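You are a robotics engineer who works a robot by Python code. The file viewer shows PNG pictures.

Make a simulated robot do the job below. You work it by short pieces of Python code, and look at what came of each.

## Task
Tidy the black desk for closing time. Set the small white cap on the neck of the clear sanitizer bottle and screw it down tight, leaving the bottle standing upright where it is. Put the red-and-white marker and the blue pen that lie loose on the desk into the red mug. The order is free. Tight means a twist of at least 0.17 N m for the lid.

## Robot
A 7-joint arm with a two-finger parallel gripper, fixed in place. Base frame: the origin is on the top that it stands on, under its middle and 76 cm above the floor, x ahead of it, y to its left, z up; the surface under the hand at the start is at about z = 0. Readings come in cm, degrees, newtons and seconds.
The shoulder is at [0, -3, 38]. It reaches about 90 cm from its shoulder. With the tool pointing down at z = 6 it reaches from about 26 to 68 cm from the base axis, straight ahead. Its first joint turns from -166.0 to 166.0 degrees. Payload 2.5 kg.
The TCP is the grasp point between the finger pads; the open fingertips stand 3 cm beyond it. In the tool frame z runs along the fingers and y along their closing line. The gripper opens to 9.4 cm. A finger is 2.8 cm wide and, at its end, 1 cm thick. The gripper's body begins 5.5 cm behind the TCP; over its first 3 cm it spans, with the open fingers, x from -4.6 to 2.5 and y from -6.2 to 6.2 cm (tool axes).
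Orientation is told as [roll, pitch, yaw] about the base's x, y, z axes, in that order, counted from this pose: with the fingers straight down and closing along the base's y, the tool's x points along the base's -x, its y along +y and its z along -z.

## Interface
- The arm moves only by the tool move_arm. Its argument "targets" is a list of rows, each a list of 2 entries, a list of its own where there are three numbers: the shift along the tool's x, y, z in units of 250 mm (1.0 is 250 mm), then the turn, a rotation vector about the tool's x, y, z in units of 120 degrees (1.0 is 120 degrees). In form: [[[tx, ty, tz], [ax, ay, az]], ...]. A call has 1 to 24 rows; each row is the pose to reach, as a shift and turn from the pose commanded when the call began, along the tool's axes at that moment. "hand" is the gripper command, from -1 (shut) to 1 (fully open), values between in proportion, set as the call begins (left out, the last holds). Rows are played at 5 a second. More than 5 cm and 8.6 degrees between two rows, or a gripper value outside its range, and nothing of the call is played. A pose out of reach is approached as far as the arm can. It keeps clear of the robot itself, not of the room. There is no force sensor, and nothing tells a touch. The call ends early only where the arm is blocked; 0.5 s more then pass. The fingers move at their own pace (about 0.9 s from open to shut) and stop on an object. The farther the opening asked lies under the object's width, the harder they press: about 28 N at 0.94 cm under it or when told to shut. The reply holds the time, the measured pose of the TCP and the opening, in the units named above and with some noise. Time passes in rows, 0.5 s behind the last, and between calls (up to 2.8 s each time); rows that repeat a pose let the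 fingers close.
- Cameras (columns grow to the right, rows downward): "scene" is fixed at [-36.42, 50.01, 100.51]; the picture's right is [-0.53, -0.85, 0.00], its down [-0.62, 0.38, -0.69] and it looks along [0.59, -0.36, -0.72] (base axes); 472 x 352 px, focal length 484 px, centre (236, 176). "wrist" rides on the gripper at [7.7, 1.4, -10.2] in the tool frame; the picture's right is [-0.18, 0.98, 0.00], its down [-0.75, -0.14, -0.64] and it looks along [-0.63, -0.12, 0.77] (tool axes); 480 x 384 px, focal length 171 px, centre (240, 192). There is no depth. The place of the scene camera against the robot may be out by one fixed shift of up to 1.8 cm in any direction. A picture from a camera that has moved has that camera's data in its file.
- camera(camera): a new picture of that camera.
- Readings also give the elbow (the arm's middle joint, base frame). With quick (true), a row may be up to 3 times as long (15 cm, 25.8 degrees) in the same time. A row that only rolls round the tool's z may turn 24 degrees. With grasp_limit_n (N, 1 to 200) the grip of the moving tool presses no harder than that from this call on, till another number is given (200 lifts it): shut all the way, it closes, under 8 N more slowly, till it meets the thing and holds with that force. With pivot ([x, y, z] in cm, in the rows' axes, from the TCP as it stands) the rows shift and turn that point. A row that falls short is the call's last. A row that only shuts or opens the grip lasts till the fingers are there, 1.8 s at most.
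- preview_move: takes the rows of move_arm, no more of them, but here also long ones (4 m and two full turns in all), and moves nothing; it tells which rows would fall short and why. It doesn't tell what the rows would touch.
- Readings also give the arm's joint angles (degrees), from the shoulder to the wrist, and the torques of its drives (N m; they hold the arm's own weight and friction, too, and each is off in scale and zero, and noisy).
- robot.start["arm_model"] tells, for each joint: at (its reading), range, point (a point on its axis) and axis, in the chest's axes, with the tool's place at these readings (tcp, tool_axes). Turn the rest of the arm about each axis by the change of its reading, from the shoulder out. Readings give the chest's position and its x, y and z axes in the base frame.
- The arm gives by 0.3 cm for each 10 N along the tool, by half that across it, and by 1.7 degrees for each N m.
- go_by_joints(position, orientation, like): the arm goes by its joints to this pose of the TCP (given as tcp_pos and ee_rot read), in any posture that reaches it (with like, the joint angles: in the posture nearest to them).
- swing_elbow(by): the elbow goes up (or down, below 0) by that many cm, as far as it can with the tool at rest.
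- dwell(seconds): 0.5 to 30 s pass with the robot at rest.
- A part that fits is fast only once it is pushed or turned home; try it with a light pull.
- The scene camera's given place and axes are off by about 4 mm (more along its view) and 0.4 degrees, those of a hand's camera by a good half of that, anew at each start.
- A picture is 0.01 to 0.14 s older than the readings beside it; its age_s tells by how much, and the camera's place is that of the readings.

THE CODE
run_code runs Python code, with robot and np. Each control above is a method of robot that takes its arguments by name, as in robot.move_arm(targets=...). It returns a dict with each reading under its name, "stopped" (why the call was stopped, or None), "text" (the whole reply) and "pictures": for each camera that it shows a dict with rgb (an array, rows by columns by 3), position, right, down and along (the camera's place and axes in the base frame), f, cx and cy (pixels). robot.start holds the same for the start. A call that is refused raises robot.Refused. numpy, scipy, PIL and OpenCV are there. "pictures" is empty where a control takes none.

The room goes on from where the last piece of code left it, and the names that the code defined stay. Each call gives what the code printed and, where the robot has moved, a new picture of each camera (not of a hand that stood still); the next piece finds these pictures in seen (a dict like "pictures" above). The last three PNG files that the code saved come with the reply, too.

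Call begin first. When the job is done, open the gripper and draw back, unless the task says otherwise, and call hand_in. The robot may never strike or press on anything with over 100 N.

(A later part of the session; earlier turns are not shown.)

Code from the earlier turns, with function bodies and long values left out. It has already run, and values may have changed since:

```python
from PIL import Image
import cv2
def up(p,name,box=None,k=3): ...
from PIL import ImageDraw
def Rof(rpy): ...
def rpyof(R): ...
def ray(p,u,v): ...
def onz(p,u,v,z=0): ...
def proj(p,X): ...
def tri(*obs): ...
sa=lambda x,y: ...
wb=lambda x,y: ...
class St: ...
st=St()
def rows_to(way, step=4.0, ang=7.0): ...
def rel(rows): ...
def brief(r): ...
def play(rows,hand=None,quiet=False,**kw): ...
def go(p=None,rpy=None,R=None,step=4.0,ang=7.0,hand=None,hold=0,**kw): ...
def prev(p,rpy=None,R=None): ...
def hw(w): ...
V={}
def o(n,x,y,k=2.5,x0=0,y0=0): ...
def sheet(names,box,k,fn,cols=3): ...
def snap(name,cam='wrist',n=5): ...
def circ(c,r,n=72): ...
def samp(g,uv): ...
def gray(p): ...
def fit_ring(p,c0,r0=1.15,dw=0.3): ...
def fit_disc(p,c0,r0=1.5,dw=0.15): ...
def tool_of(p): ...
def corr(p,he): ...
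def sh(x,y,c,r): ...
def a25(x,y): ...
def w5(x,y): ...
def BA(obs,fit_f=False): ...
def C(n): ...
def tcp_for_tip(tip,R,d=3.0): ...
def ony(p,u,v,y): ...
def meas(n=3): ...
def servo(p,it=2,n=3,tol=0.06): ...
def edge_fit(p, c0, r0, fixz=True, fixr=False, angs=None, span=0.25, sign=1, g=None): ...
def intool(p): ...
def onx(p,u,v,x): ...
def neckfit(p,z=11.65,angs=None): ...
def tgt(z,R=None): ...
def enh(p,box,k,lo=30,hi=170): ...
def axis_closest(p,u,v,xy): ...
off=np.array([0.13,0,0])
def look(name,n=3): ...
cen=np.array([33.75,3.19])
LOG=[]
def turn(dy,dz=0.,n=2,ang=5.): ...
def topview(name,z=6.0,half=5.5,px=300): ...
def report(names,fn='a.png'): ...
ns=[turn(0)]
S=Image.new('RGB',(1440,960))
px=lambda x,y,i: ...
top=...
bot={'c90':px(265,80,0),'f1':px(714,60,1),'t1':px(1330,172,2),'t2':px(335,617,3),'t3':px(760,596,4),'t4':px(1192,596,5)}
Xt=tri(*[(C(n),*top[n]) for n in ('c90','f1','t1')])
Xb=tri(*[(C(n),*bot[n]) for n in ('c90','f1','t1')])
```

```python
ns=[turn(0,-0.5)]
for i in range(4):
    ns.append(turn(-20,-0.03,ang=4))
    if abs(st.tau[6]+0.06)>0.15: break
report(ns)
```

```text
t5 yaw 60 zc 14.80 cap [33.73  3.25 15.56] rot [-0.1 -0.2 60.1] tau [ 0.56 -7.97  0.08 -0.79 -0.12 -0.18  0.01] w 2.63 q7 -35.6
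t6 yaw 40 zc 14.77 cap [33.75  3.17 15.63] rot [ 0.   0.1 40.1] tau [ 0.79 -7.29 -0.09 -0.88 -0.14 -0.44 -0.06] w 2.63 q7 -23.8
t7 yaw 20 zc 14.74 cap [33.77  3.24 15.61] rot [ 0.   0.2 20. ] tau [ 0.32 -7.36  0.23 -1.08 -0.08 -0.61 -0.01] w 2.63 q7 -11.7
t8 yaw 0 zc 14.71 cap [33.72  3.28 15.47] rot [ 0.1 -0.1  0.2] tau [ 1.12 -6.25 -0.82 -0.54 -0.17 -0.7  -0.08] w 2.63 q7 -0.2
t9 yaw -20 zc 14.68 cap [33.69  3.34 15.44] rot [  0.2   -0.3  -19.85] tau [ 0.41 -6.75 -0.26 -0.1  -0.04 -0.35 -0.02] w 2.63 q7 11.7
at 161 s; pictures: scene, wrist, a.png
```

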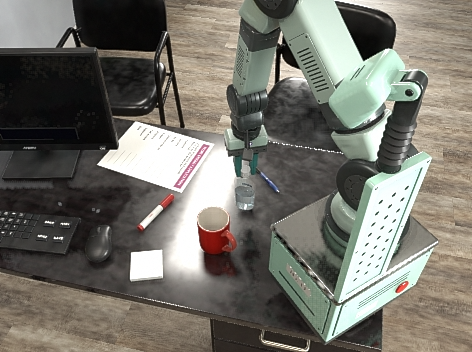

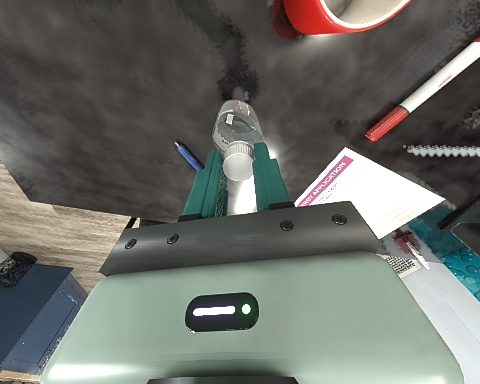

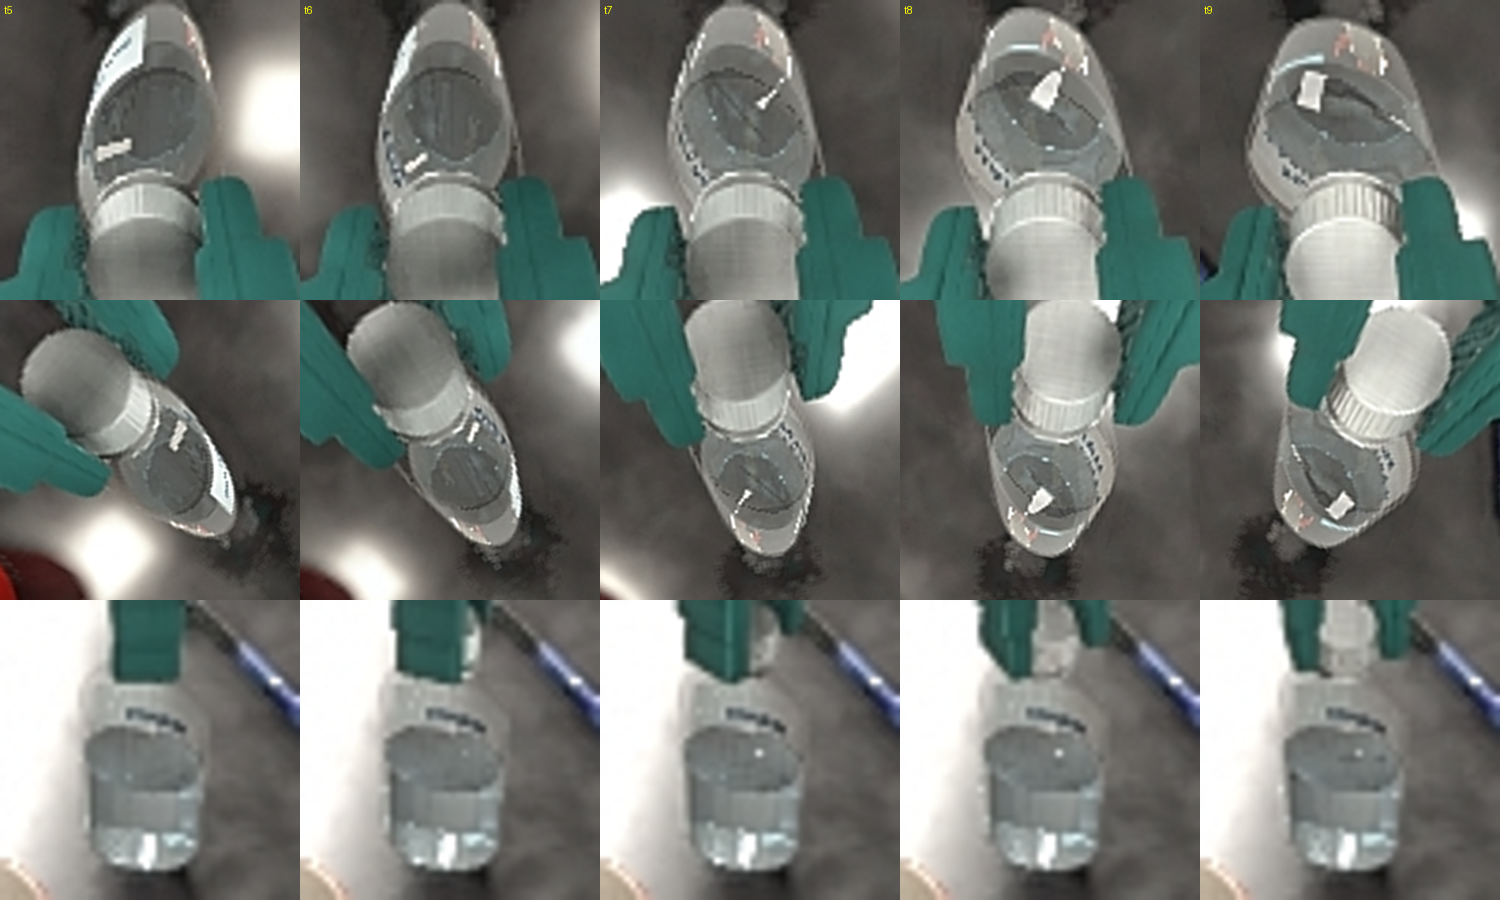

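```python
cen=np.array([33.70,3.19]); ns=[]
for i in range(5):
    ns.append(turn(-20,-0.02,ang=4))
    if abs(st.tau[6]+0.06)>0.12: break
report(ns); print(st.last['text'])
```

```text
t10 yaw -40 zc 14.66 cap [33.73  3.27 15.42] rot [  0.3  -0.2 -39.7] tau [ 0.83 -5.52 -0.21  0.17 -0.06 -0.29 -0.05] w 2.63 q7 23.8
t11 yaw -60 zc 14.64 cap [33.84  3.12 15.41] rot [  0.25   0.   -60.1 ] tau [ 1.43 -6.64 -0.53 -0.14 -0.17 -0.52 -0.05] w 2.63 q7 35.2
t12 yaw -80 zc 14.62 cap [33.66  3.21 15.38] rot [  0.6    0.15 -80.1 ] tau [ 1.18 -5.3  -0.34  1.29 -0.17  0.05 -0.01] w 2.63 q7 48.1
t13 yaw -100 zc 14.60 cap [33.71  3.23 15.36] rot [  0.3   0.2 -99.7] tau [ 0.84 -5.8  -0.21  0.57 -0.12 -0.21  0.03] w 2.63 q7 62.4
t14 yaw -120 zc 14.58 cap [33.81  3.32 15.37] rot [   0.2    0.2 -119.9] tau [ 0.38 -5.75 -0.34  1.07 -0.3  -0.17 -0.01] w 2.63 q7 77.9
t: 172.9
tcp_pos: [33.75, 3.21, 15.37]
ee_rot: [0.2, 0.2, -119.9]
width: 2.63
joint angles: [-36.4, 37.5, -30.4, 133.5, 55.6, 21.8, 77.9]
joint torques: [0.2, -6.42, -0.45, 1.22, -0.33, -0.07, -0.03]
elbow: [20.89, 9.98, 65.03]
chest position: [0.07, 0.02, 38.05]
chest axes: [[1.0, 0.0, 0.0003], [0.0, 1.0, 0.0], [-0.0003, 0.0, 1.0]]
at 173 s; pictures: scene, wrist, a.png
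```

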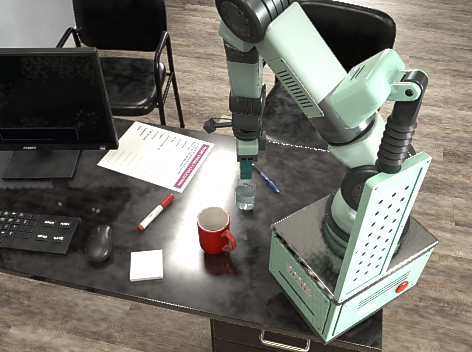

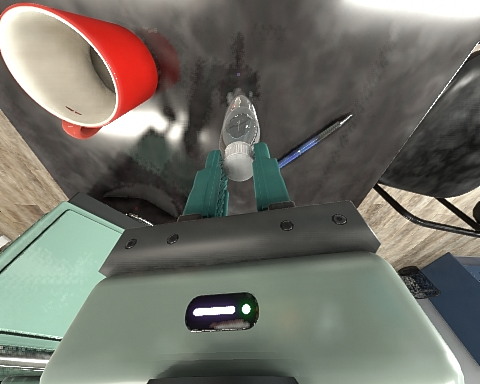

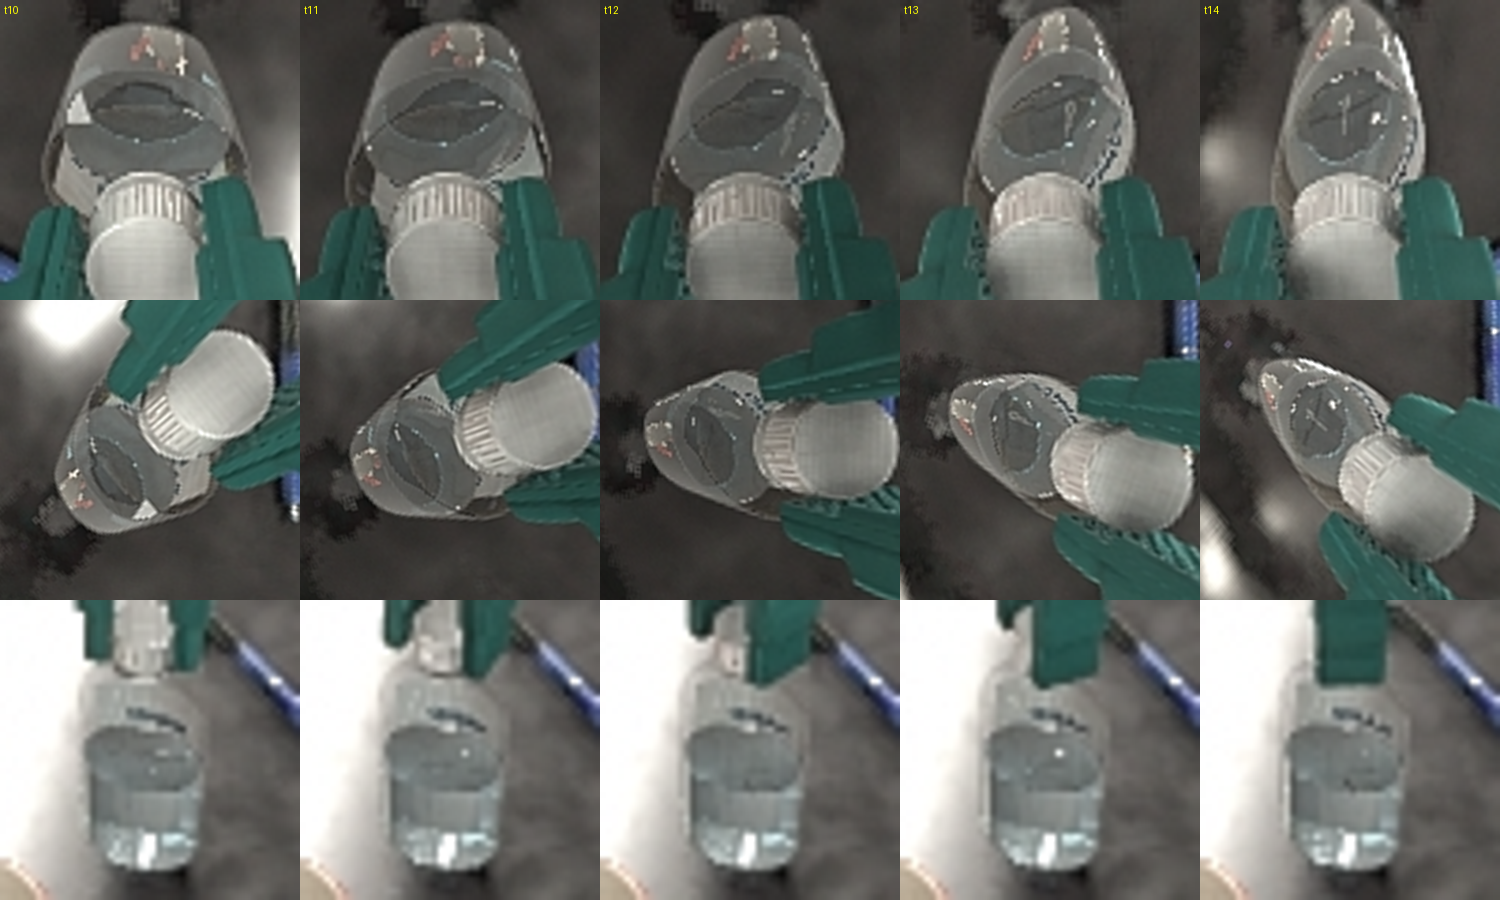

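```python
ns=[]
for i in range(5):
    ns.append(turn(-12,-0.015,ang=3,n=3))
    if abs(st.tau[6]+0.06)>0.14: break
report(ns)
```

```text
t15 yaw -132 zc 14.57 cap [33.96  3.3  15.2 ] rot [   0.17    0.27 -131.8 ] tau [ 0.86 -5.4   0.41  0.53  0.02 -0.22  0.07] w 2.67 q7 87.4
t16 yaw -144 zc 14.55 cap [33.94  3.23 15.2 ] rot [   0.2     0.33 -143.67] tau [-0.16 -6.98  0.31  0.18  0.09  0.04  0.08] w 2.67 q7 96.1
at 178 s; pictures: scene, wrist, a.png
```

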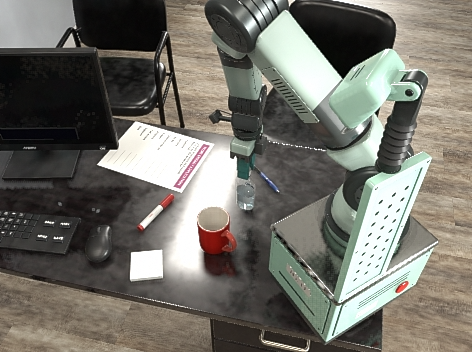

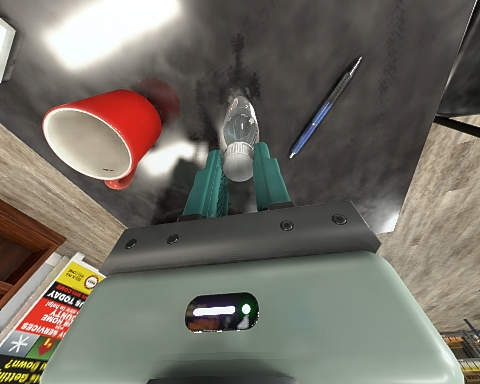

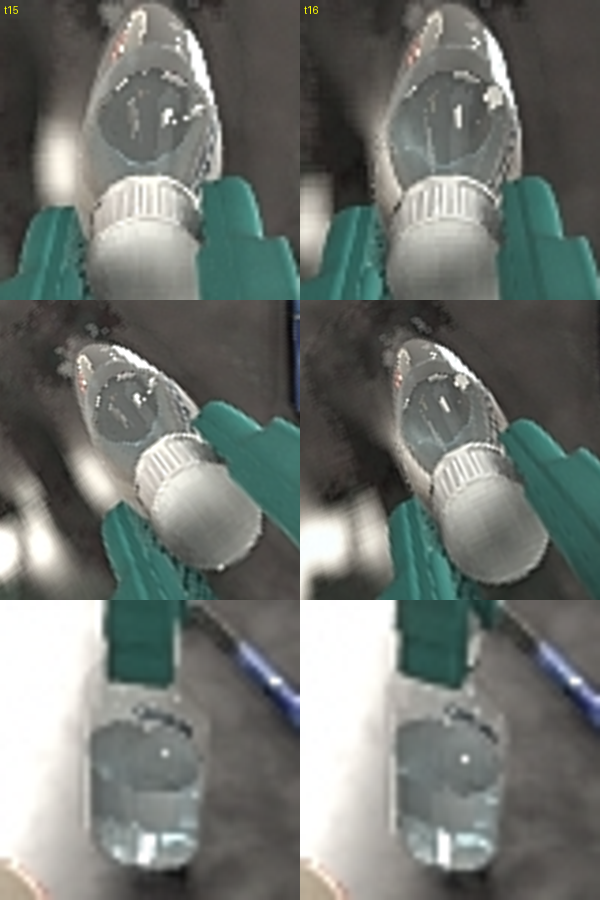

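```python
m,R=meas(16); print(m,st.tau,st.w)
sheet(['t0','t9','t13','t14','t15','t16'],(210,130,270,190),8,'a.png',3)
for n in ('g4','t0','t9','t13','t14','t15','t16'):
    print(n,edge_fit(intool(V[n]),[.15,0,1.77],1.35,angs=np.arange(120,241,4),fixr=True))
```

```text
[33.84  3.15 15.19] [-0.03 -7.08  0.83  0.04  0.02  0.03 -0.02] 2.67
g4 (array([ 0.16, -0.04,  1.77]), 1.35, np.float64(0.012384994088717072))
t0 (array([ 0.16, -0.04,  1.77]), 1.35, np.float64(0.01220139846729662))
t9 (array([ 0.19, -0.1 ,  1.77]), 1.35, np.float64(0.015278113574658692))
t13 (array([ 0.13, -0.05,  1.77]), 1.35, np.float64(0.023530843660989564))
t14 (array([ 0.14, -0.06,  1.77]), 1.35, np.float64(0.009667772368382677))
t15 (array([ 0.12, -0.06,  1.77]), 1.35, np.float64(0.016004666226074327))
t16 (array([ 0.11, -0.06,  1.77]), 1.35, np.float64(0.011454782106737227))
at 186 s; pictures: scene, wrist, a.png
```

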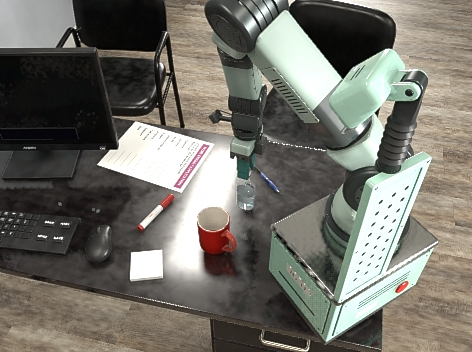

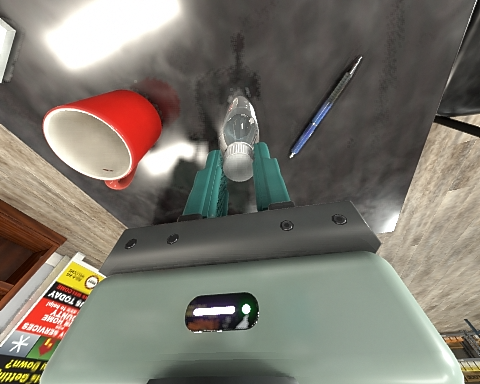

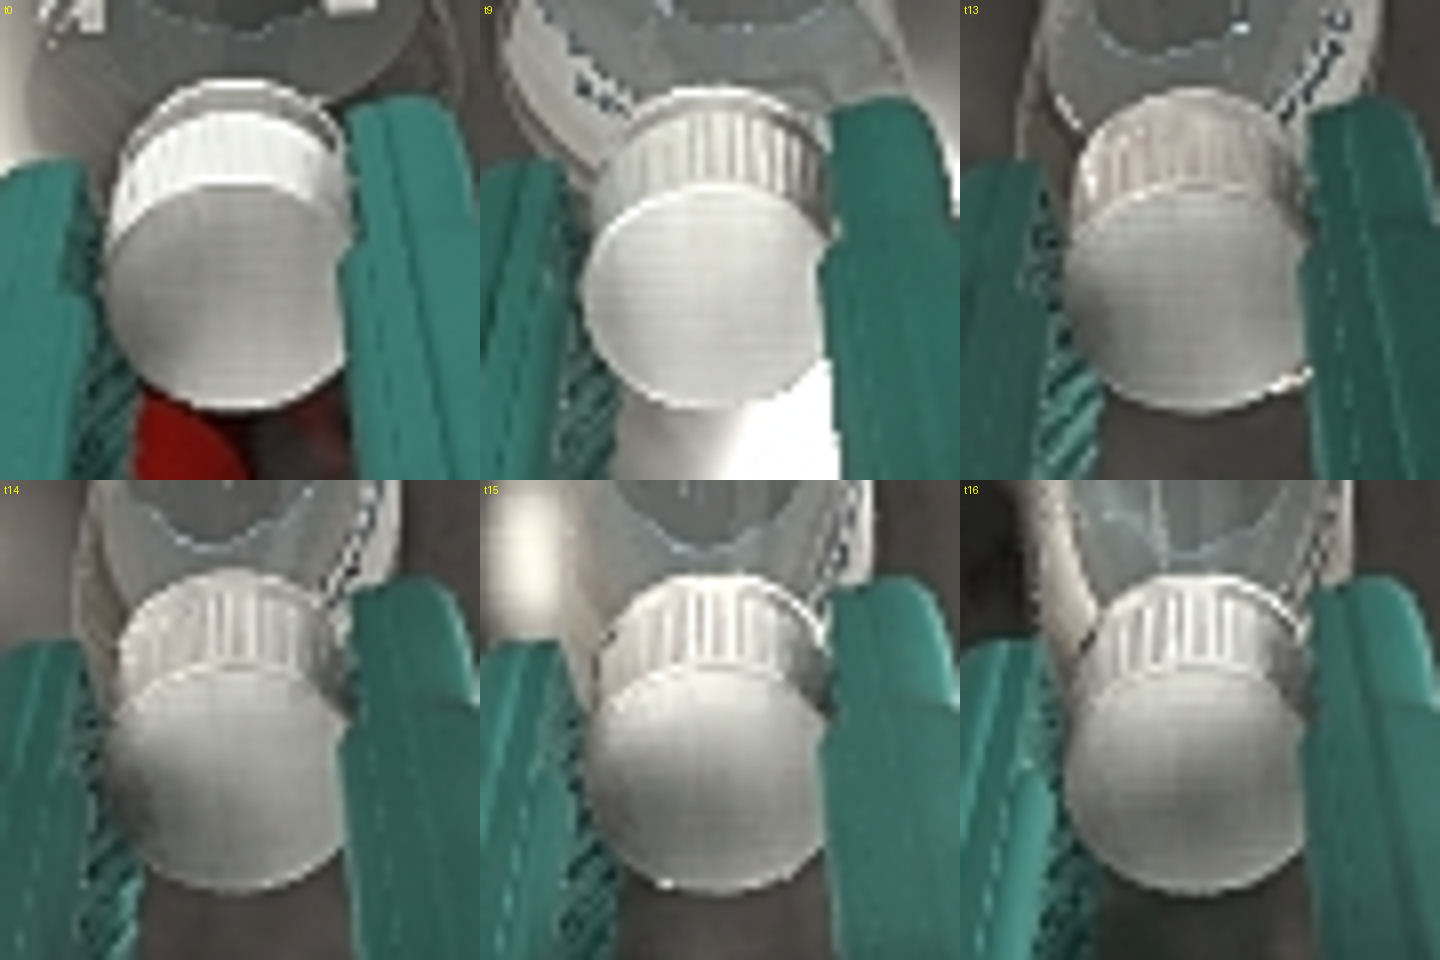

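```python
def turn(dy,dz=0.,n=2,ang=5.):
    k=max(1,int(np.ceil(abs(dy)/ang)),int(np.ceil(abs(dz)/0.25))); rows=[]
    for i in range(1,k+1):
        R=Rof([0,0,st.yaw+dy*i/k]); rows.append((np.array([cen[0],cen[1],st.z+dz*i/k])-R@off,R))
    r=play(rows,quiet=True); st.yaw+=dy; st.z+=dz
    rs=[r]+[robot.dwell(seconds=0.5) for i in range(n)]; st.last=rs[-1]
    m=np.mean([q['tcp_pos'] for q in rs],0); R=Rof(rs[-1]['ee_rot']); st.tau=np.mean([q['joint torques'] for q in rs],0); st.t7=[q['joint torques'][6] for q in rs]
    name='t%d'%len(LOG); snap(name,n=1); snap(name+'s','scene',1)
    LOG.append((st.yaw,st.z,m,rpyof(R),st.tau.copy(),rs[-1]['width']))
    print(name,'yaw %.0f'%st.yaw,'zc %.2f'%st.z,'cap',m+R@off,'F~%.0f'%((m[2]-st.z)/.03),'rot',r['ee_rot'],'tau',st.tau[:6],'T7',st.t7,'w',rs[-1]['width'],'q7',st.last['joint angles'][6])
    return name
cen=np.array([33.76,3.18])
ns=[turn(0,0.75)]
ns.append(turn(25,0,ang=3)); ns.append(turn(25,0,ang=3))
report(['t0']+ns)
```

```text
t17 yaw -144 zc 15.30 cap [33.92  3.26 15.21] F~-3 rot [0.3, 0.3, -143.8] tau [ -0.13 -12.83  -1.65  -1.39  -0.13   0.22] T7 [-0.14, 0.03, -0.04] w 2.67 q7 96.3
t18 yaw -119 zc 15.30 cap [33.92  3.26 15.21] F~-3 rot [0.2, 0.2, -119.0] tau [  0.12 -13.39  -1.11  -1.89  -0.1    0.31] T7 [-0.11, -0.01, -0.04] w 2.67 q7 76.4
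t19 yaw -94 zc 15.30 cap [33.86  3.29 15.21] F~-3 rot [0.2, 0.0, -94.1] tau [ -0.05 -13.55  -0.42  -1.51   0.04   0.1 ] T7 [0.03, -0.14, -0.05] w 2.67 q7 58.0
at 194 s; pictures: scene, wrist, a.png
```

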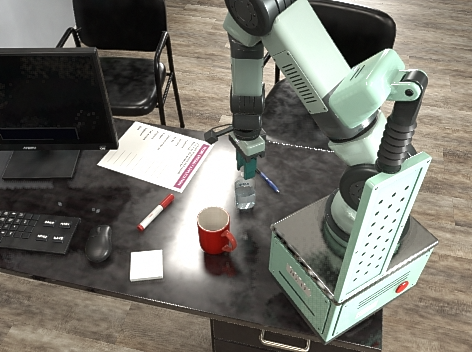

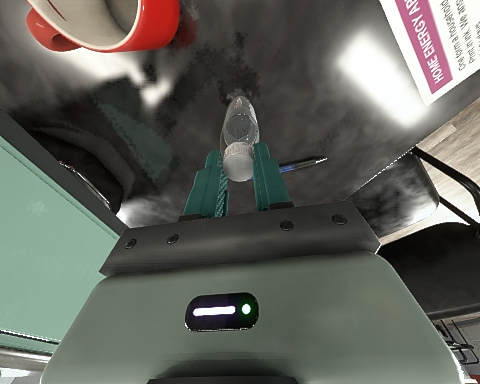

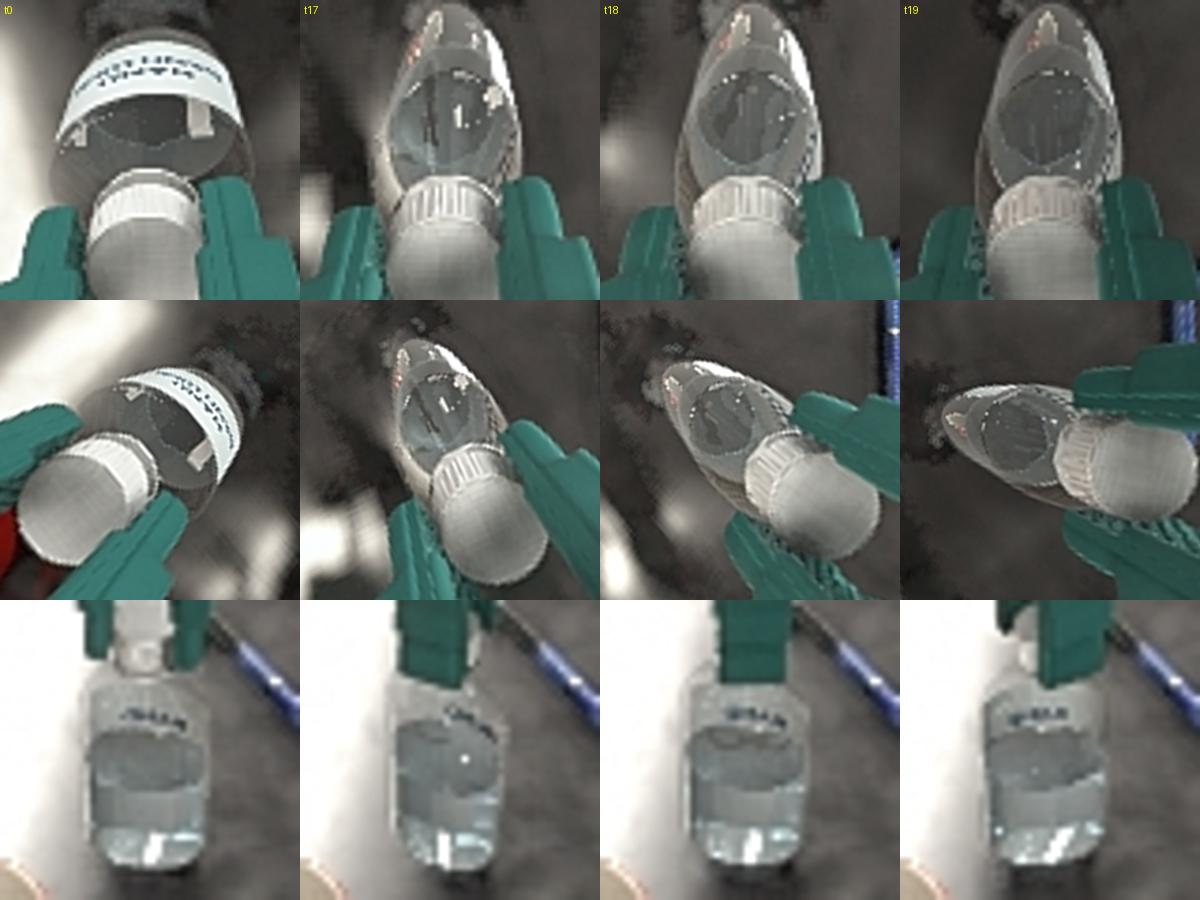

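```python
cen=np.array([33.74,3.18])
ns=[turn(0,-0.6),turn(0,-0.55)]
for i in range(3):
    ns.append(turn(-5,0,ang=2.5))
    if LOG[-1][2][2]<15.0 or st.t7[0]>0.3: break
report(ns)
```

```text
t20 yaw -94 zc 14.70 cap [33.86  3.26 15.2 ] F~17 rot [0.3, 0.1, -94.1] tau [-0.28 -7.6   0.98 -0.46  0.13  0.05] T7 [-0.06, 0.08, -0.1] w 2.67 q7 57.7
t21 yaw -94 zc 14.15 cap [33.85  3.17 15.21] F~35 rot [0.3, 0.3, -94.0] tau [-0.31 -3.51  1.88  0.97  0.1  -0.11] T7 [-0.02, -0.05, -0.05] w 2.65 q7 57.3
t22 yaw -99 zc 14.15 cap [33.86  3.06 14.98] F~28 rot [0.2, 0.3, -98.6] tau [-0.07 -4.91  1.03  0.15  0.28 -0.19] T7 [0.13, 0.15, 0.12] w 2.65 q7 60.7
at 200 s; pictures: scene, wrist, a.png
```

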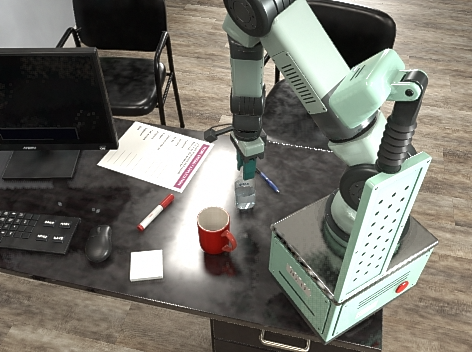

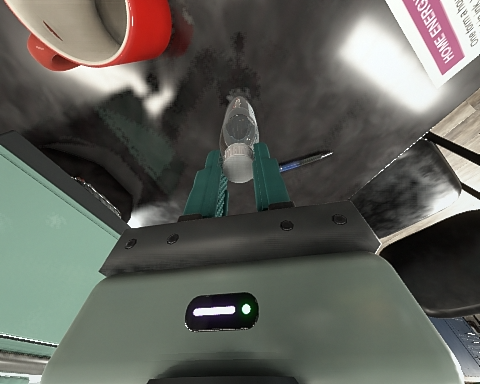

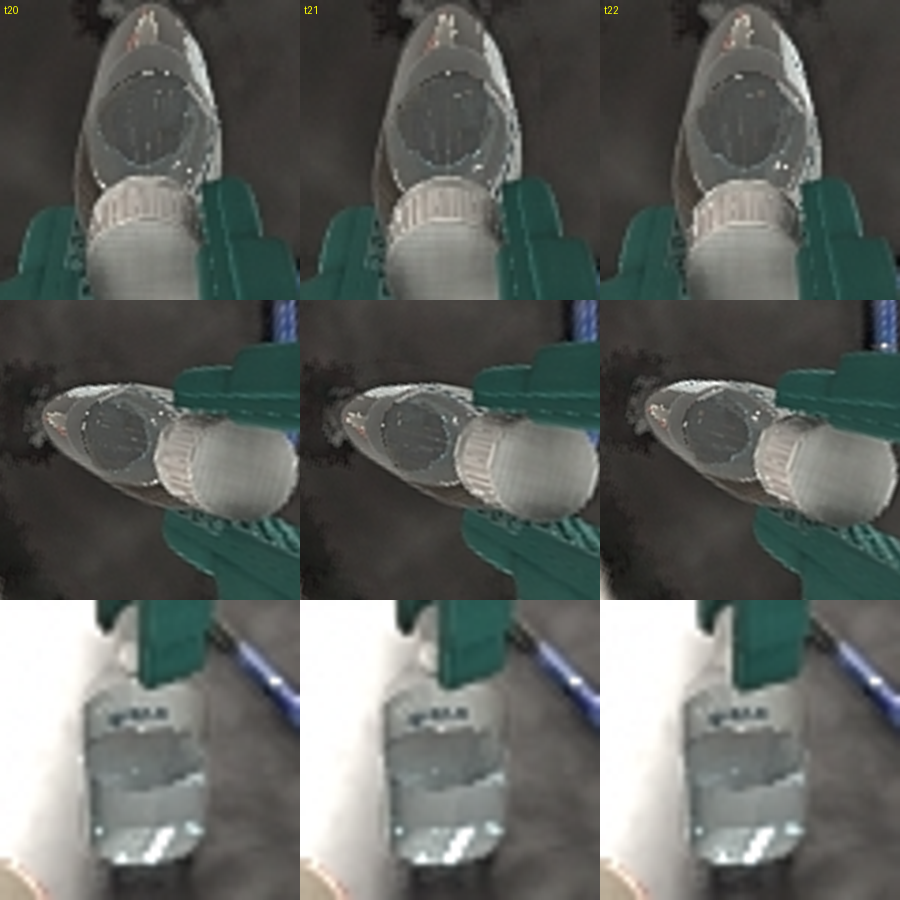

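```python
ns=['t22']
for i in range(3):
    ns.append(turn(-4,0,ang=2,n=3))
    if LOG[-1][2][2]<14.8: break
report(ns)
sheet(['t21']+ns,(210,130,270,190),6,'b.png',5)
```

```text
t23 yaw -103 zc 14.15 cap [33.87  3.02 14.96] F~27 rot [0.0, 0.3, -102.4] tau [ 0.41 -4.54  0.62  0.82  0.15 -0.16] T7 [0.25, 0.13, 0.09, -0.01] w 2.65 q7 63.5
t24 yaw -107 zc 14.15 cap [33.89  3.16 14.94] F~26 rot [0.4, 0.2, -106.5] tau [-0.69 -4.71  1.86  0.86  0.19  0.36] T7 [0.08, 0.14, 0.05, 0.06] w 2.65 q7 66.8
t25 yaw -111 zc 14.15 cap [33.89  3.15 14.93] F~26 rot [0.2, 0.3, -110.3] tau [ 0.04 -5.69  1.    0.94  0.05  0.15] T7 [0.19, 0.15, 0.05, 0.09] w 2.65 q7 69.6
at 207 s; pictures: scene, wrist, a.png, b.png
```

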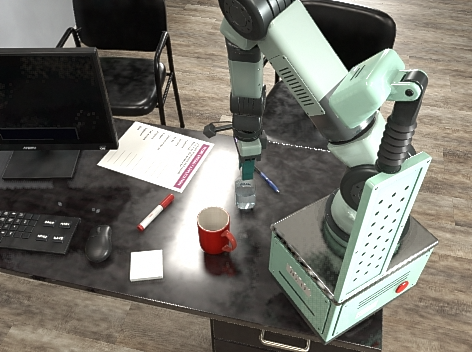

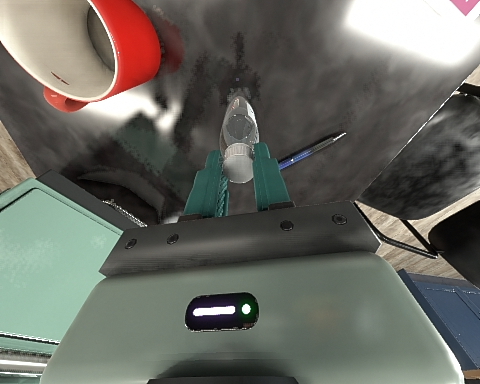

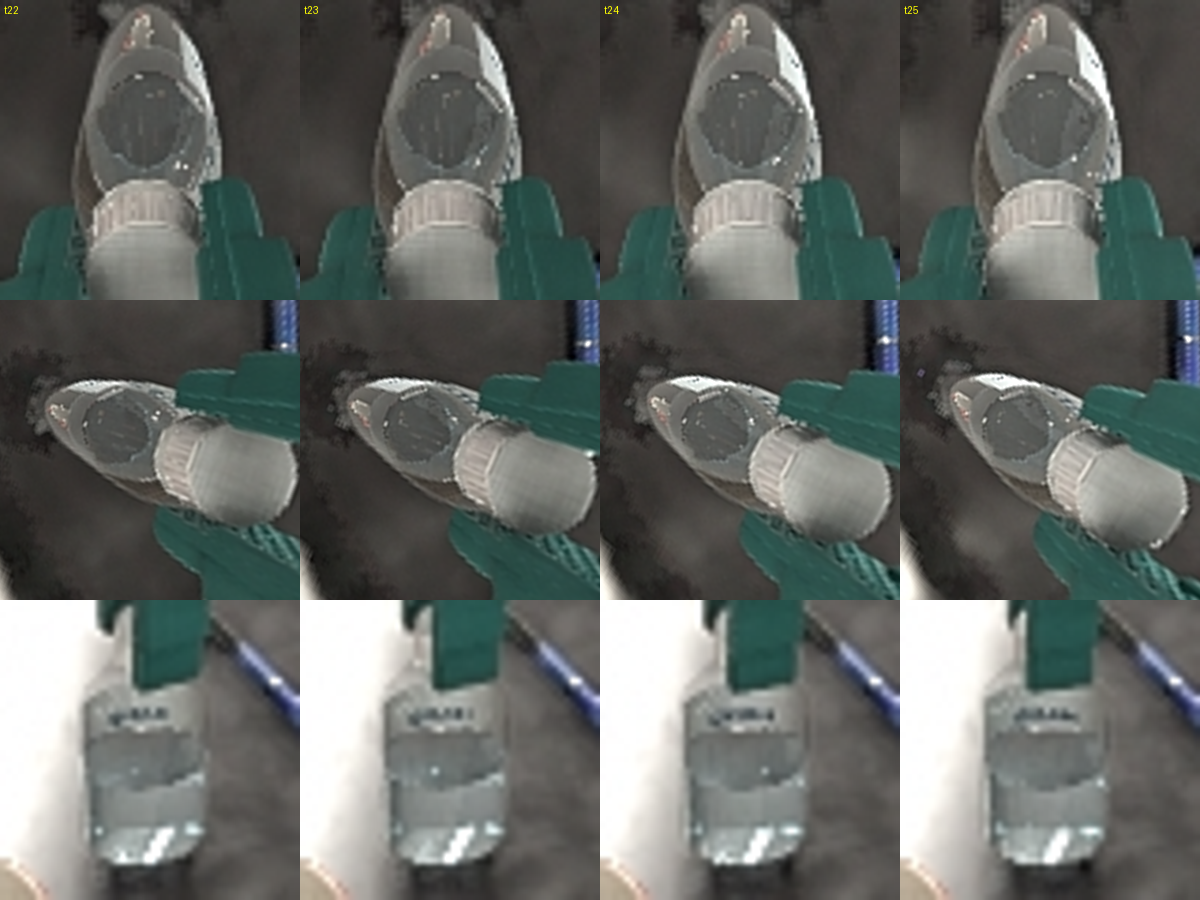

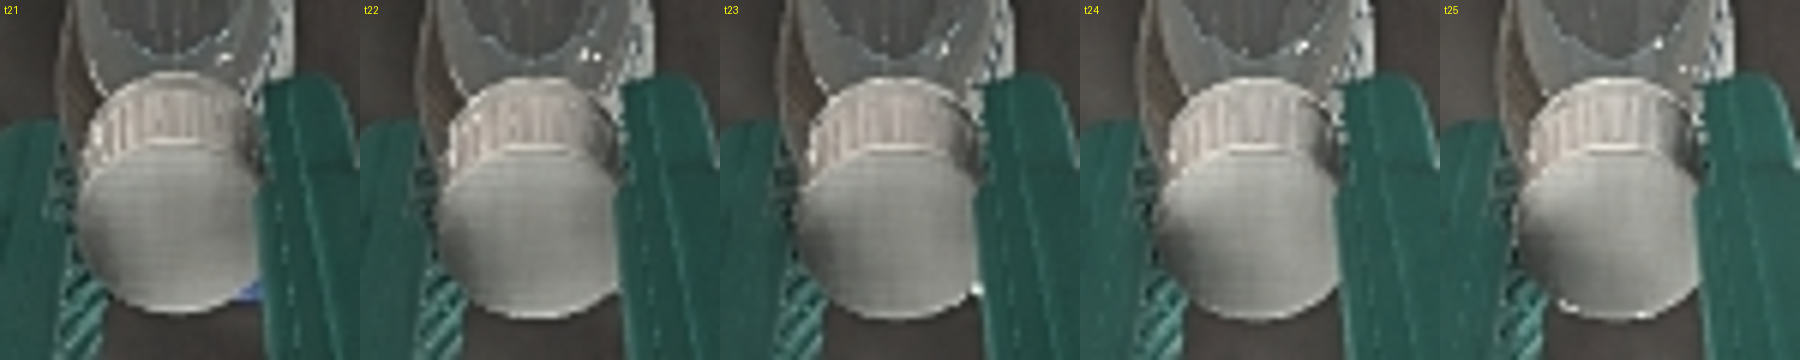

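```python
sheet(['t16','t19','t21','t22','t23','t24','t25'],(218,92,266,160),7.5,'a.png',4)
```

```text
at 207 s; pictures: a.png
```

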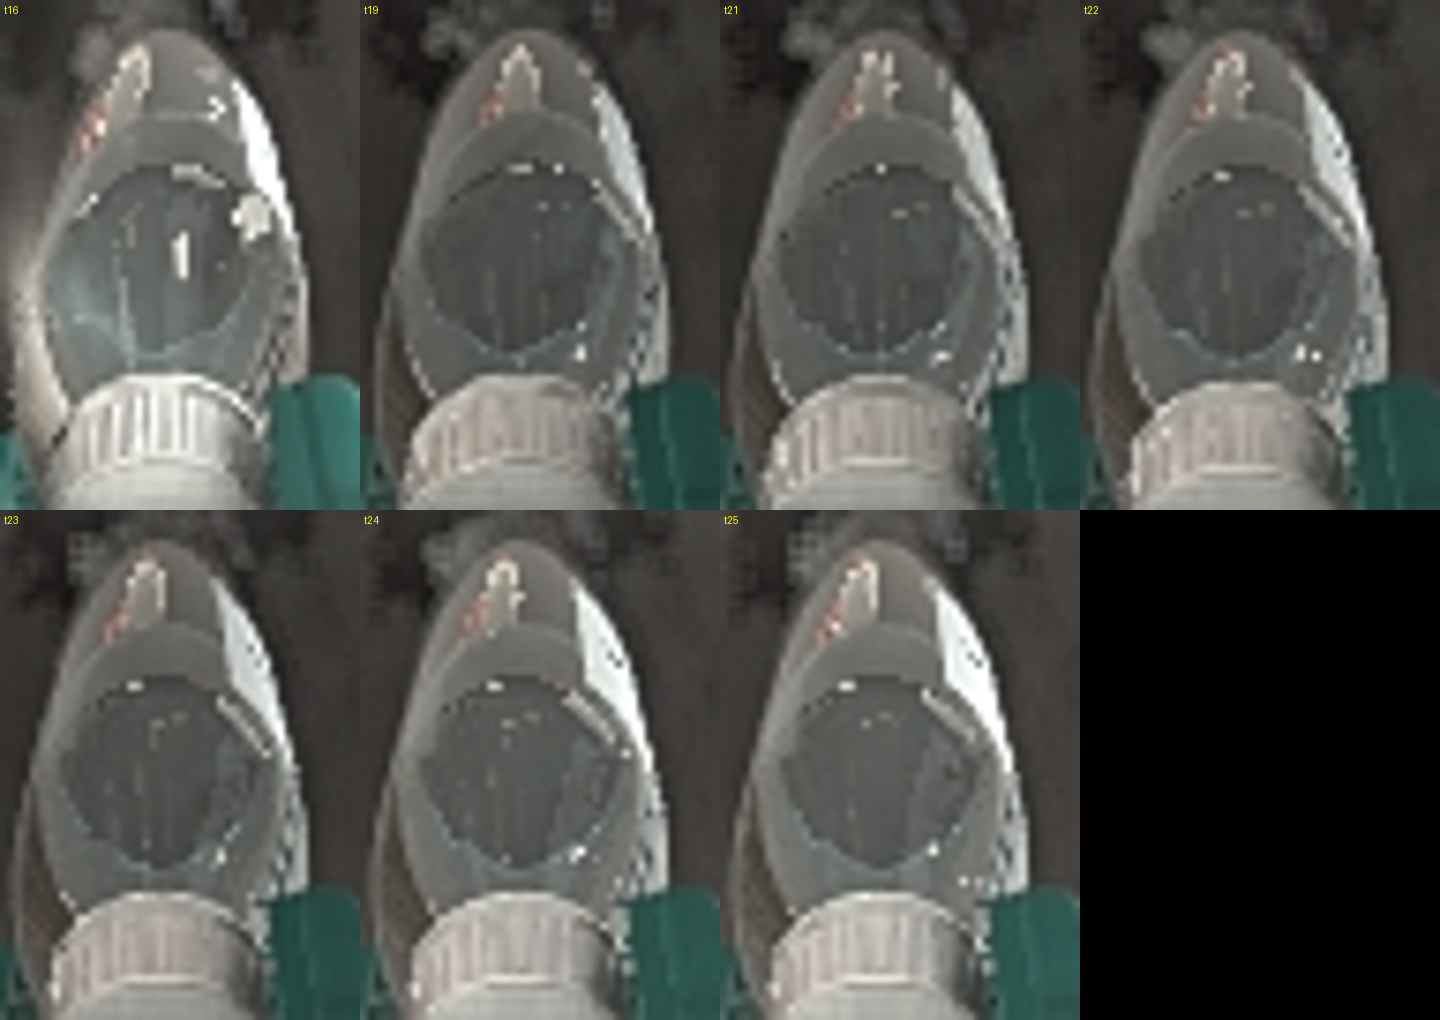

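```python
turn(0,0.8,n=1)
go(hand=hw(4.6),hold=5); snap('u0',n=1)
go(st.p+[0,0,4],step=1.5); st.z+=4; snap('u1',n=1); snap('u1s','scene',1)
off=np.zeros(3)
print(edge_fit(C('u1'),[33.75,3.15,13.45],1.38))
go(rpy=[0,0,0]); snap('u2',n=1); go(rpy=[0,0,135]); snap('u3',n=1); st.yaw=135.
T=[]
for i in range(10):
    R=Rof([0,0,st.yaw-4]); r=play(rows_to([(st.p,R)],ang=2),quiet=True); st.yaw-=4
    T.append([r['joint torques'][6]]+[robot.dwell(seconds=.5)['joint torques'][6] for k in range(2)])
T=np.array(T); print(T.T,T.mean(0),T.std())
snap('u4',n=1)
for z in (13.2,13.4,13.6): print(z,[edge_fit(C(n),[33.75,3.15,z],1.38)[0][:2] for n in ('u1','u2','u3','u4')])
sheet(['u1','u2','u3','u4'],(200,90,280,180),4.5,'a.png',4)
```

```text
t26 yaw -111 zc 14.95 cap [33.89  3.15 14.94] F~-0 rot [0.1, 0.3, -110.8] tau [  0.29 -12.08  -0.88  -0.77  -0.04   0.13] T7 [-0.05, -0.06] w 2.65 q7 69.6
t 209.5 tcp [33.71, 3.01, 14.73] rot [0.2, 0.1, -111.0] w 4.53 | cmd [33.69  3.06 14.95] [   0.    0. -111.] | stop None
   q [-34.0, 37.5, -27.6, 133.5, 54.5, 20.3, 69.7] tau [0.07, -14.43, -1.95, -2.66, -0.02, -0.03, -0.01]
t 210.6 tcp [33.75, 3.02, 18.95] rot [0.2, 0.1, -111.0] w 4.53 | cmd [33.69  3.06 18.95] [   0.    0. -111.] | stop None
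   q [-41.6, 32.4, -36.7, 133.8, 46.0, 26.4, 77.6] tau [0.57, -12.96, -2.18, -3.3, 0.02, -0.03, -0.05]
(array([33.87,  3.03, 13.45]), np.float64(1.4245071021723688), np.float64(0.01743550247588732))
t 214.2 tcp [33.71, 3.0, 18.8] rot [0.0, -0.1, 0.1] w 4.53 | cmd [33.69  3.06 18.95] [0. 0. 0.] | stop None
   q [-17.4, 27.6, -8.4, 133.7, 12.1, 19.1, -1.6] tau [0.17, -12.89, 0.13, -3.0, -0.11, 0.08, -0.1]
t 218.6 tcp [33.76, 3.11, 18.91] rot [0.1, -0.1, 135.2] w 4.53 | cmd [33.69  3.06 18.95] [  0.   0. 135.] | stop None
   q [10.3, 29.5, 23.6, 133.4, -31.2, 22.3, -95.3] tau [0.17, -14.2, 2.15, -3.04, -0.07, -0.04, -0.05]
[[ 0.01 -0.01 -0.06 -0.02 -0.16 -0.09  0.03 -0.06 -0.06 -0.02]
 [-0.03 -0.04 -0.1  -0.07 -0.13 -0.09 -0.06 -0.09 -0.02 -0.1 ]
 [-0.09 -0.1  -0.07 -0.04  0.01 -0.12 -0.08 -0.04 -0.01 -0.06]] [-0.04 -0.07 -0.06] 0.043692104549906956
13.2 [array([33.81,  2.92]), array([33.62,  3.04]), array([33.81,  3.09]), array([33.95,  3.06])]
13.4 [array([33.86,  3.01]), array([34.01,  2.83]), array([33.86,  3.01]), array([33.94,  2.96])]
13.6 [array([33.91,  3.09]), array([33.92,  2.85]), array([33.91,  2.93]), array([33.93,  2.87])]
at 236 s; pictures: scene, wrist, a.png
```

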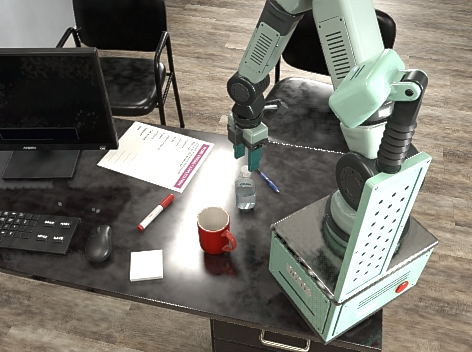

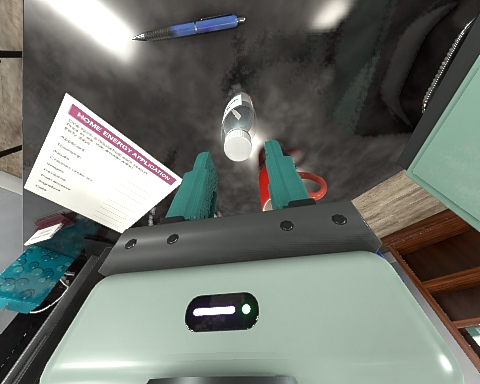

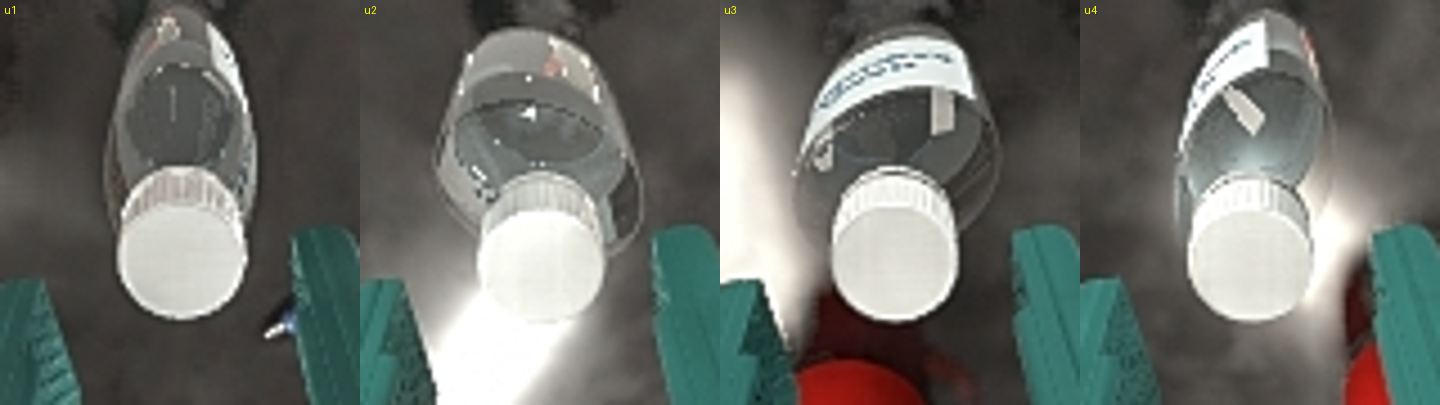

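```python
cen=np.array([33.9,2.97]); st.yaw=110.
go([33.9,2.97,18.0],[0,0,110],hold=2,step=1)
for i in range(3):
    m,R=meas(3); snap('v0',n=1); c,rr,e=edge_fit(intool(V['v0']),[0,0,m[2]-13.45],1.38); print(m,c,rr,e)
    er=np.array([c[0]-0.02,c[1]+0.05,0])
    if np.linalg.norm(er)<0.07: break
    go(st.p+st.R@er*.8,quiet=True)
cen=st.p[:2].copy(); print(cen)
go(hand=hw(1.8),hold=4); go([cen[0],cen[1],16.9],step=.5,quiet=True); st.z=16.9
ns=[turn(0,0)]
for i in range(4):
    ns.append(turn(0,-0.25))
    if st.tau[1]>-11.5: break
report(ns)
```

```text
t 236.7 tcp [33.71, 2.99, 18.07] rot [0.1, -0.2, 110.2] w 4.53 | cmd [33.9   2.97 18.  ] [  0.   0. 110.] | stop None
   q [4.7, 29.9, 16.8, 133.4, -24.9, 19.6, -76.6] tau [0.73, -13.15, 2.53, -3.81, 0.07, 0.02, -0.04]
[33.72  2.98 18.08] [-0.12 -0.08  4.63] 1.358474496299452 0.009365369977083038
[33.79  3.12 17.98] [-0.03 -0.04  4.53] 1.4063659903771155 0.02247034167911477
[33.88  3.09]
t 241.8 tcp [33.79, 3.12, 17.98] rot [0.0, -0.2, 110.1] w 1.74 | cmd [33.88  3.09 18.  ] [  0.   0. 110.] | stop None
   q [4.4, 30.1, 16.6, 133.2, -24.9, 19.5, -76.3] tau [0.27, -13.83, 1.68, -2.59, -0.02, -0.01, -0.02]
t27 yaw 110 zc 16.90 cap [33.88  3.12 16.78] F~-4 rot [0.0, -0.2, 110.1] tau [  0.05 -14.31   1.87  -2.69  -0.02   0.04] T7 [-0.04, -0.05, -0.09] w 1.74 q7 -75.2
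t28 yaw 110 zc 16.65 cap [33.85  3.02 16.69] F~1 rot [0.0, -0.2, 110.1] tau [ -0.06 -13.16   1.48  -2.72  -0.04  -0.02] T7 [0.0, -0.04, -0.05] w 1.74 q7 -75.1
t29 yaw 110 zc 16.40 cap [33.87  3.03 16.68] F~9 rot [0.0, -0.1, 110.1] tau [  0.13 -11.03   1.66  -2.33  -0.09  -0.19] T7 [0.02, -0.01, -0.04] w 1.74 q7 -75.0
at 247 s; pictures: scene, wrist, a.png
```

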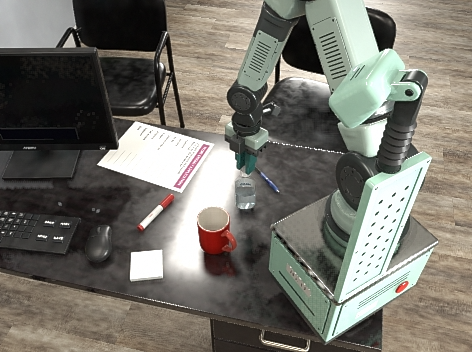

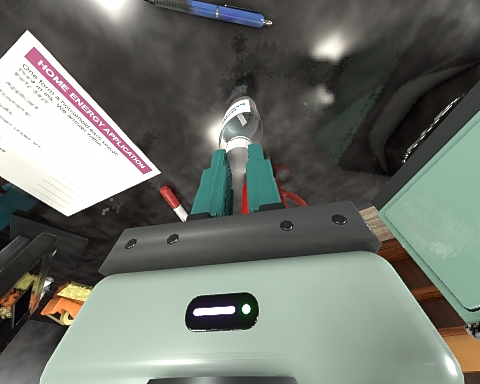

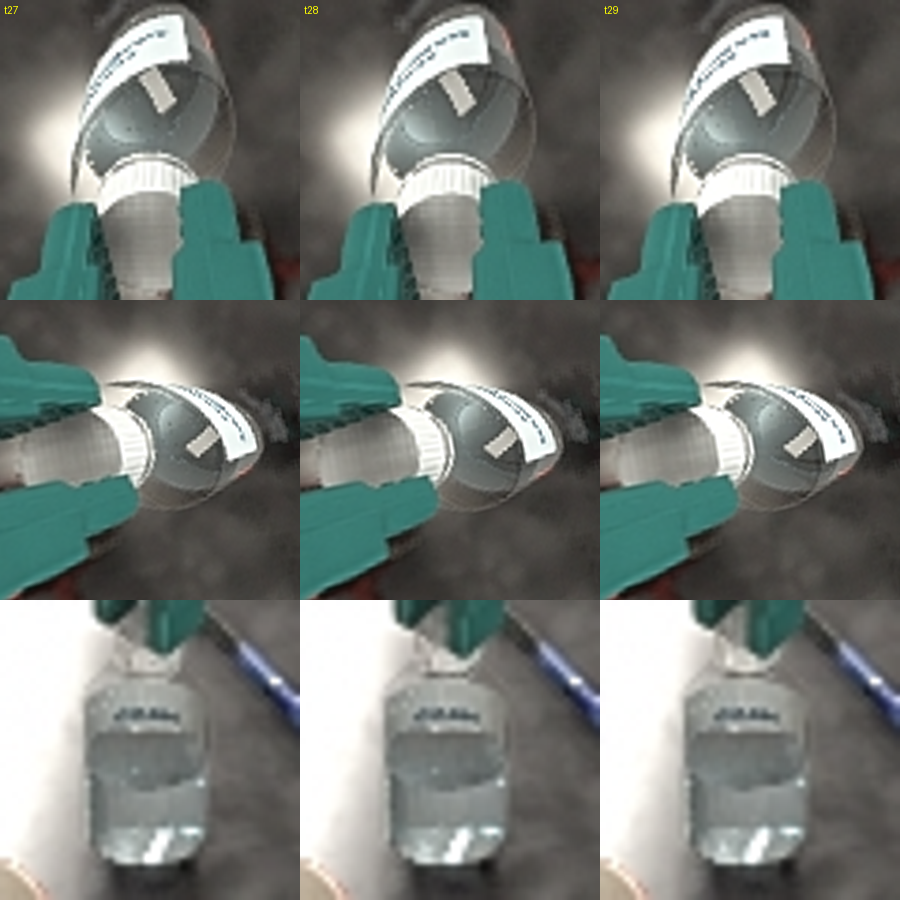

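```python
ns=[turn(0,-0.5,n=1)]
assert LOG[-1][2][2]>16.45
ns.append(turn(0,-0.5,n=1))
assert LOG[-1][2][2]>16.45
for i in range(3):
    ns.append(turn(-4,0,ang=2,n=2))
    if LOG[-1][2][2]<16.4 or np.mean(st.t7[:2])>0.32: break
report(ns)
```

```text
t30 yaw 110 zc 15.90 cap [33.89  3.   16.66] F~25 rot [-0.1, -0.1, 110.1] tau [ 0.59 -5.53  0.3  -0.6  -0.12 -0.36] T7 [-0.06, -0.06] w 1.74 q7 -75.0
STOPPED t: 249.1
tcp_pos: [34.0, 3.1, 16.69]
ee_rot: [0.1, -0.2, 110.1]
width: 1.74
joint angles: [3.0, 32.1, 15.0, 132.9, -26.3, 17.8, -75.1]
joint torques: [-0.99, -13.19, 0.7, -2.05, -0.02, -0.14, 0.02]
elbow: [22.61, -3.23, 67.09]
joints allow a turn about the tool's z of: [340.0, -140.0]
chest position: [0.08, 0.02, 38.05]
chest axes: [[1.0, 0.0, 0.0001], [0.0, 1.0, 0.0], [-0.0001, 0.0, 1.0]]
stopped in row 2: the arm was blocked; the commanded pose is now the measured one
Traceback (most recent call last):
  File "code39", line 4, in <module>
    ns.append(turn(0,-0.5,n=1))
              ~~~~^^^^^^^^^^^^
  File "code33", line 6, in turn
    r=play(rows,quiet=True); st.yaw+=dy; st.z+=dz
  File "code3", line 32, in play
    print('STOPPED',r['text']); st.p=np.array(r['tcp_pos']); st.R=Rof(r['ee_rot']); raise RuntimeError('stopped')
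                                                                                    ^^^^^^^^^^^^^^^^^^^^^^^^^^^^^
RuntimeError: stopped
at 249 s; pictures: scene, wrist
```

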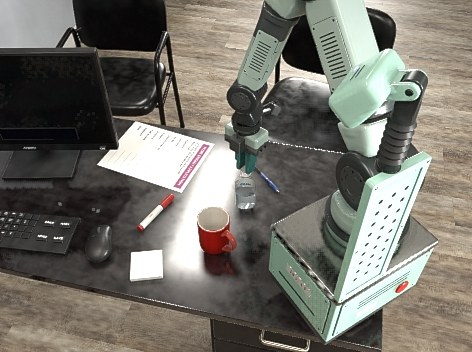

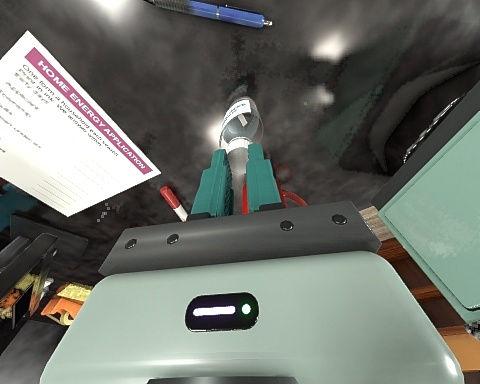

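```python
cen=st.p[:2].copy()+[-0.05,0]; st.z=st.p[2]; st.yaw=110.1
ns=[turn(0,-0.55,n=2)]
ns.append(turn(0,-0.47,n=2))
for i in range(3):
    ns.append(turn(-4,0,ang=2,n=2))
    if LOG[-1][2][2]<16.4 or np.mean(st.t7[:2])>0.32: break
report(ns)
```

```text
t31 yaw 110 zc 16.14 cap [34.03  3.12 16.67] F~18 rot [0.1, -0.1, 110.1] tau [-0.3  -8.4   1.39 -1.66 -0.03 -0.6 ] T7 [0.04, -0.08, -0.06] w 1.74 q7 -74.9
t32 yaw 110 zc 15.67 cap [34.04  3.13 16.65] F~33 rot [0.3, 0.0, 110.1] tau [-0.71 -3.42  0.59 -0.14 -0.05 -0.89] T7 [-0.02, 0.02, 0.0] w 1.74 q7 -74.7
t33 yaw 106 zc 15.67 cap [33.97  3.11 16.54] F~29 rot [0.3, 0.3, 106.5] tau [ 0.   -3.72  0.84 -0.35  0.06 -0.88] T7 [0.15, 0.1, 0.09] w 1.74 q7 -71.8
t34 yaw 102 zc 15.67 cap [33.95  3.11 16.54] F~29 rot [0.0, 0.0, 102.8] tau [ 0.05 -3.12 -0.16  0.57  0.09 -0.49] T7 [0.28, 0.12, 0.1] w 1.74 q7 -69.6
t35 yaw 98 zc 15.67 cap [33.97  3.12 16.54] F~29 rot [-0.1, 0.0, 98.8] tau [ 0.1  -3.89  0.11  0.72  0.18 -0.27] T7 [0.18, 0.09, 0.09] w 1.74 q7 -66.9
at 258 s; pictures: scene, wrist, a.png
```

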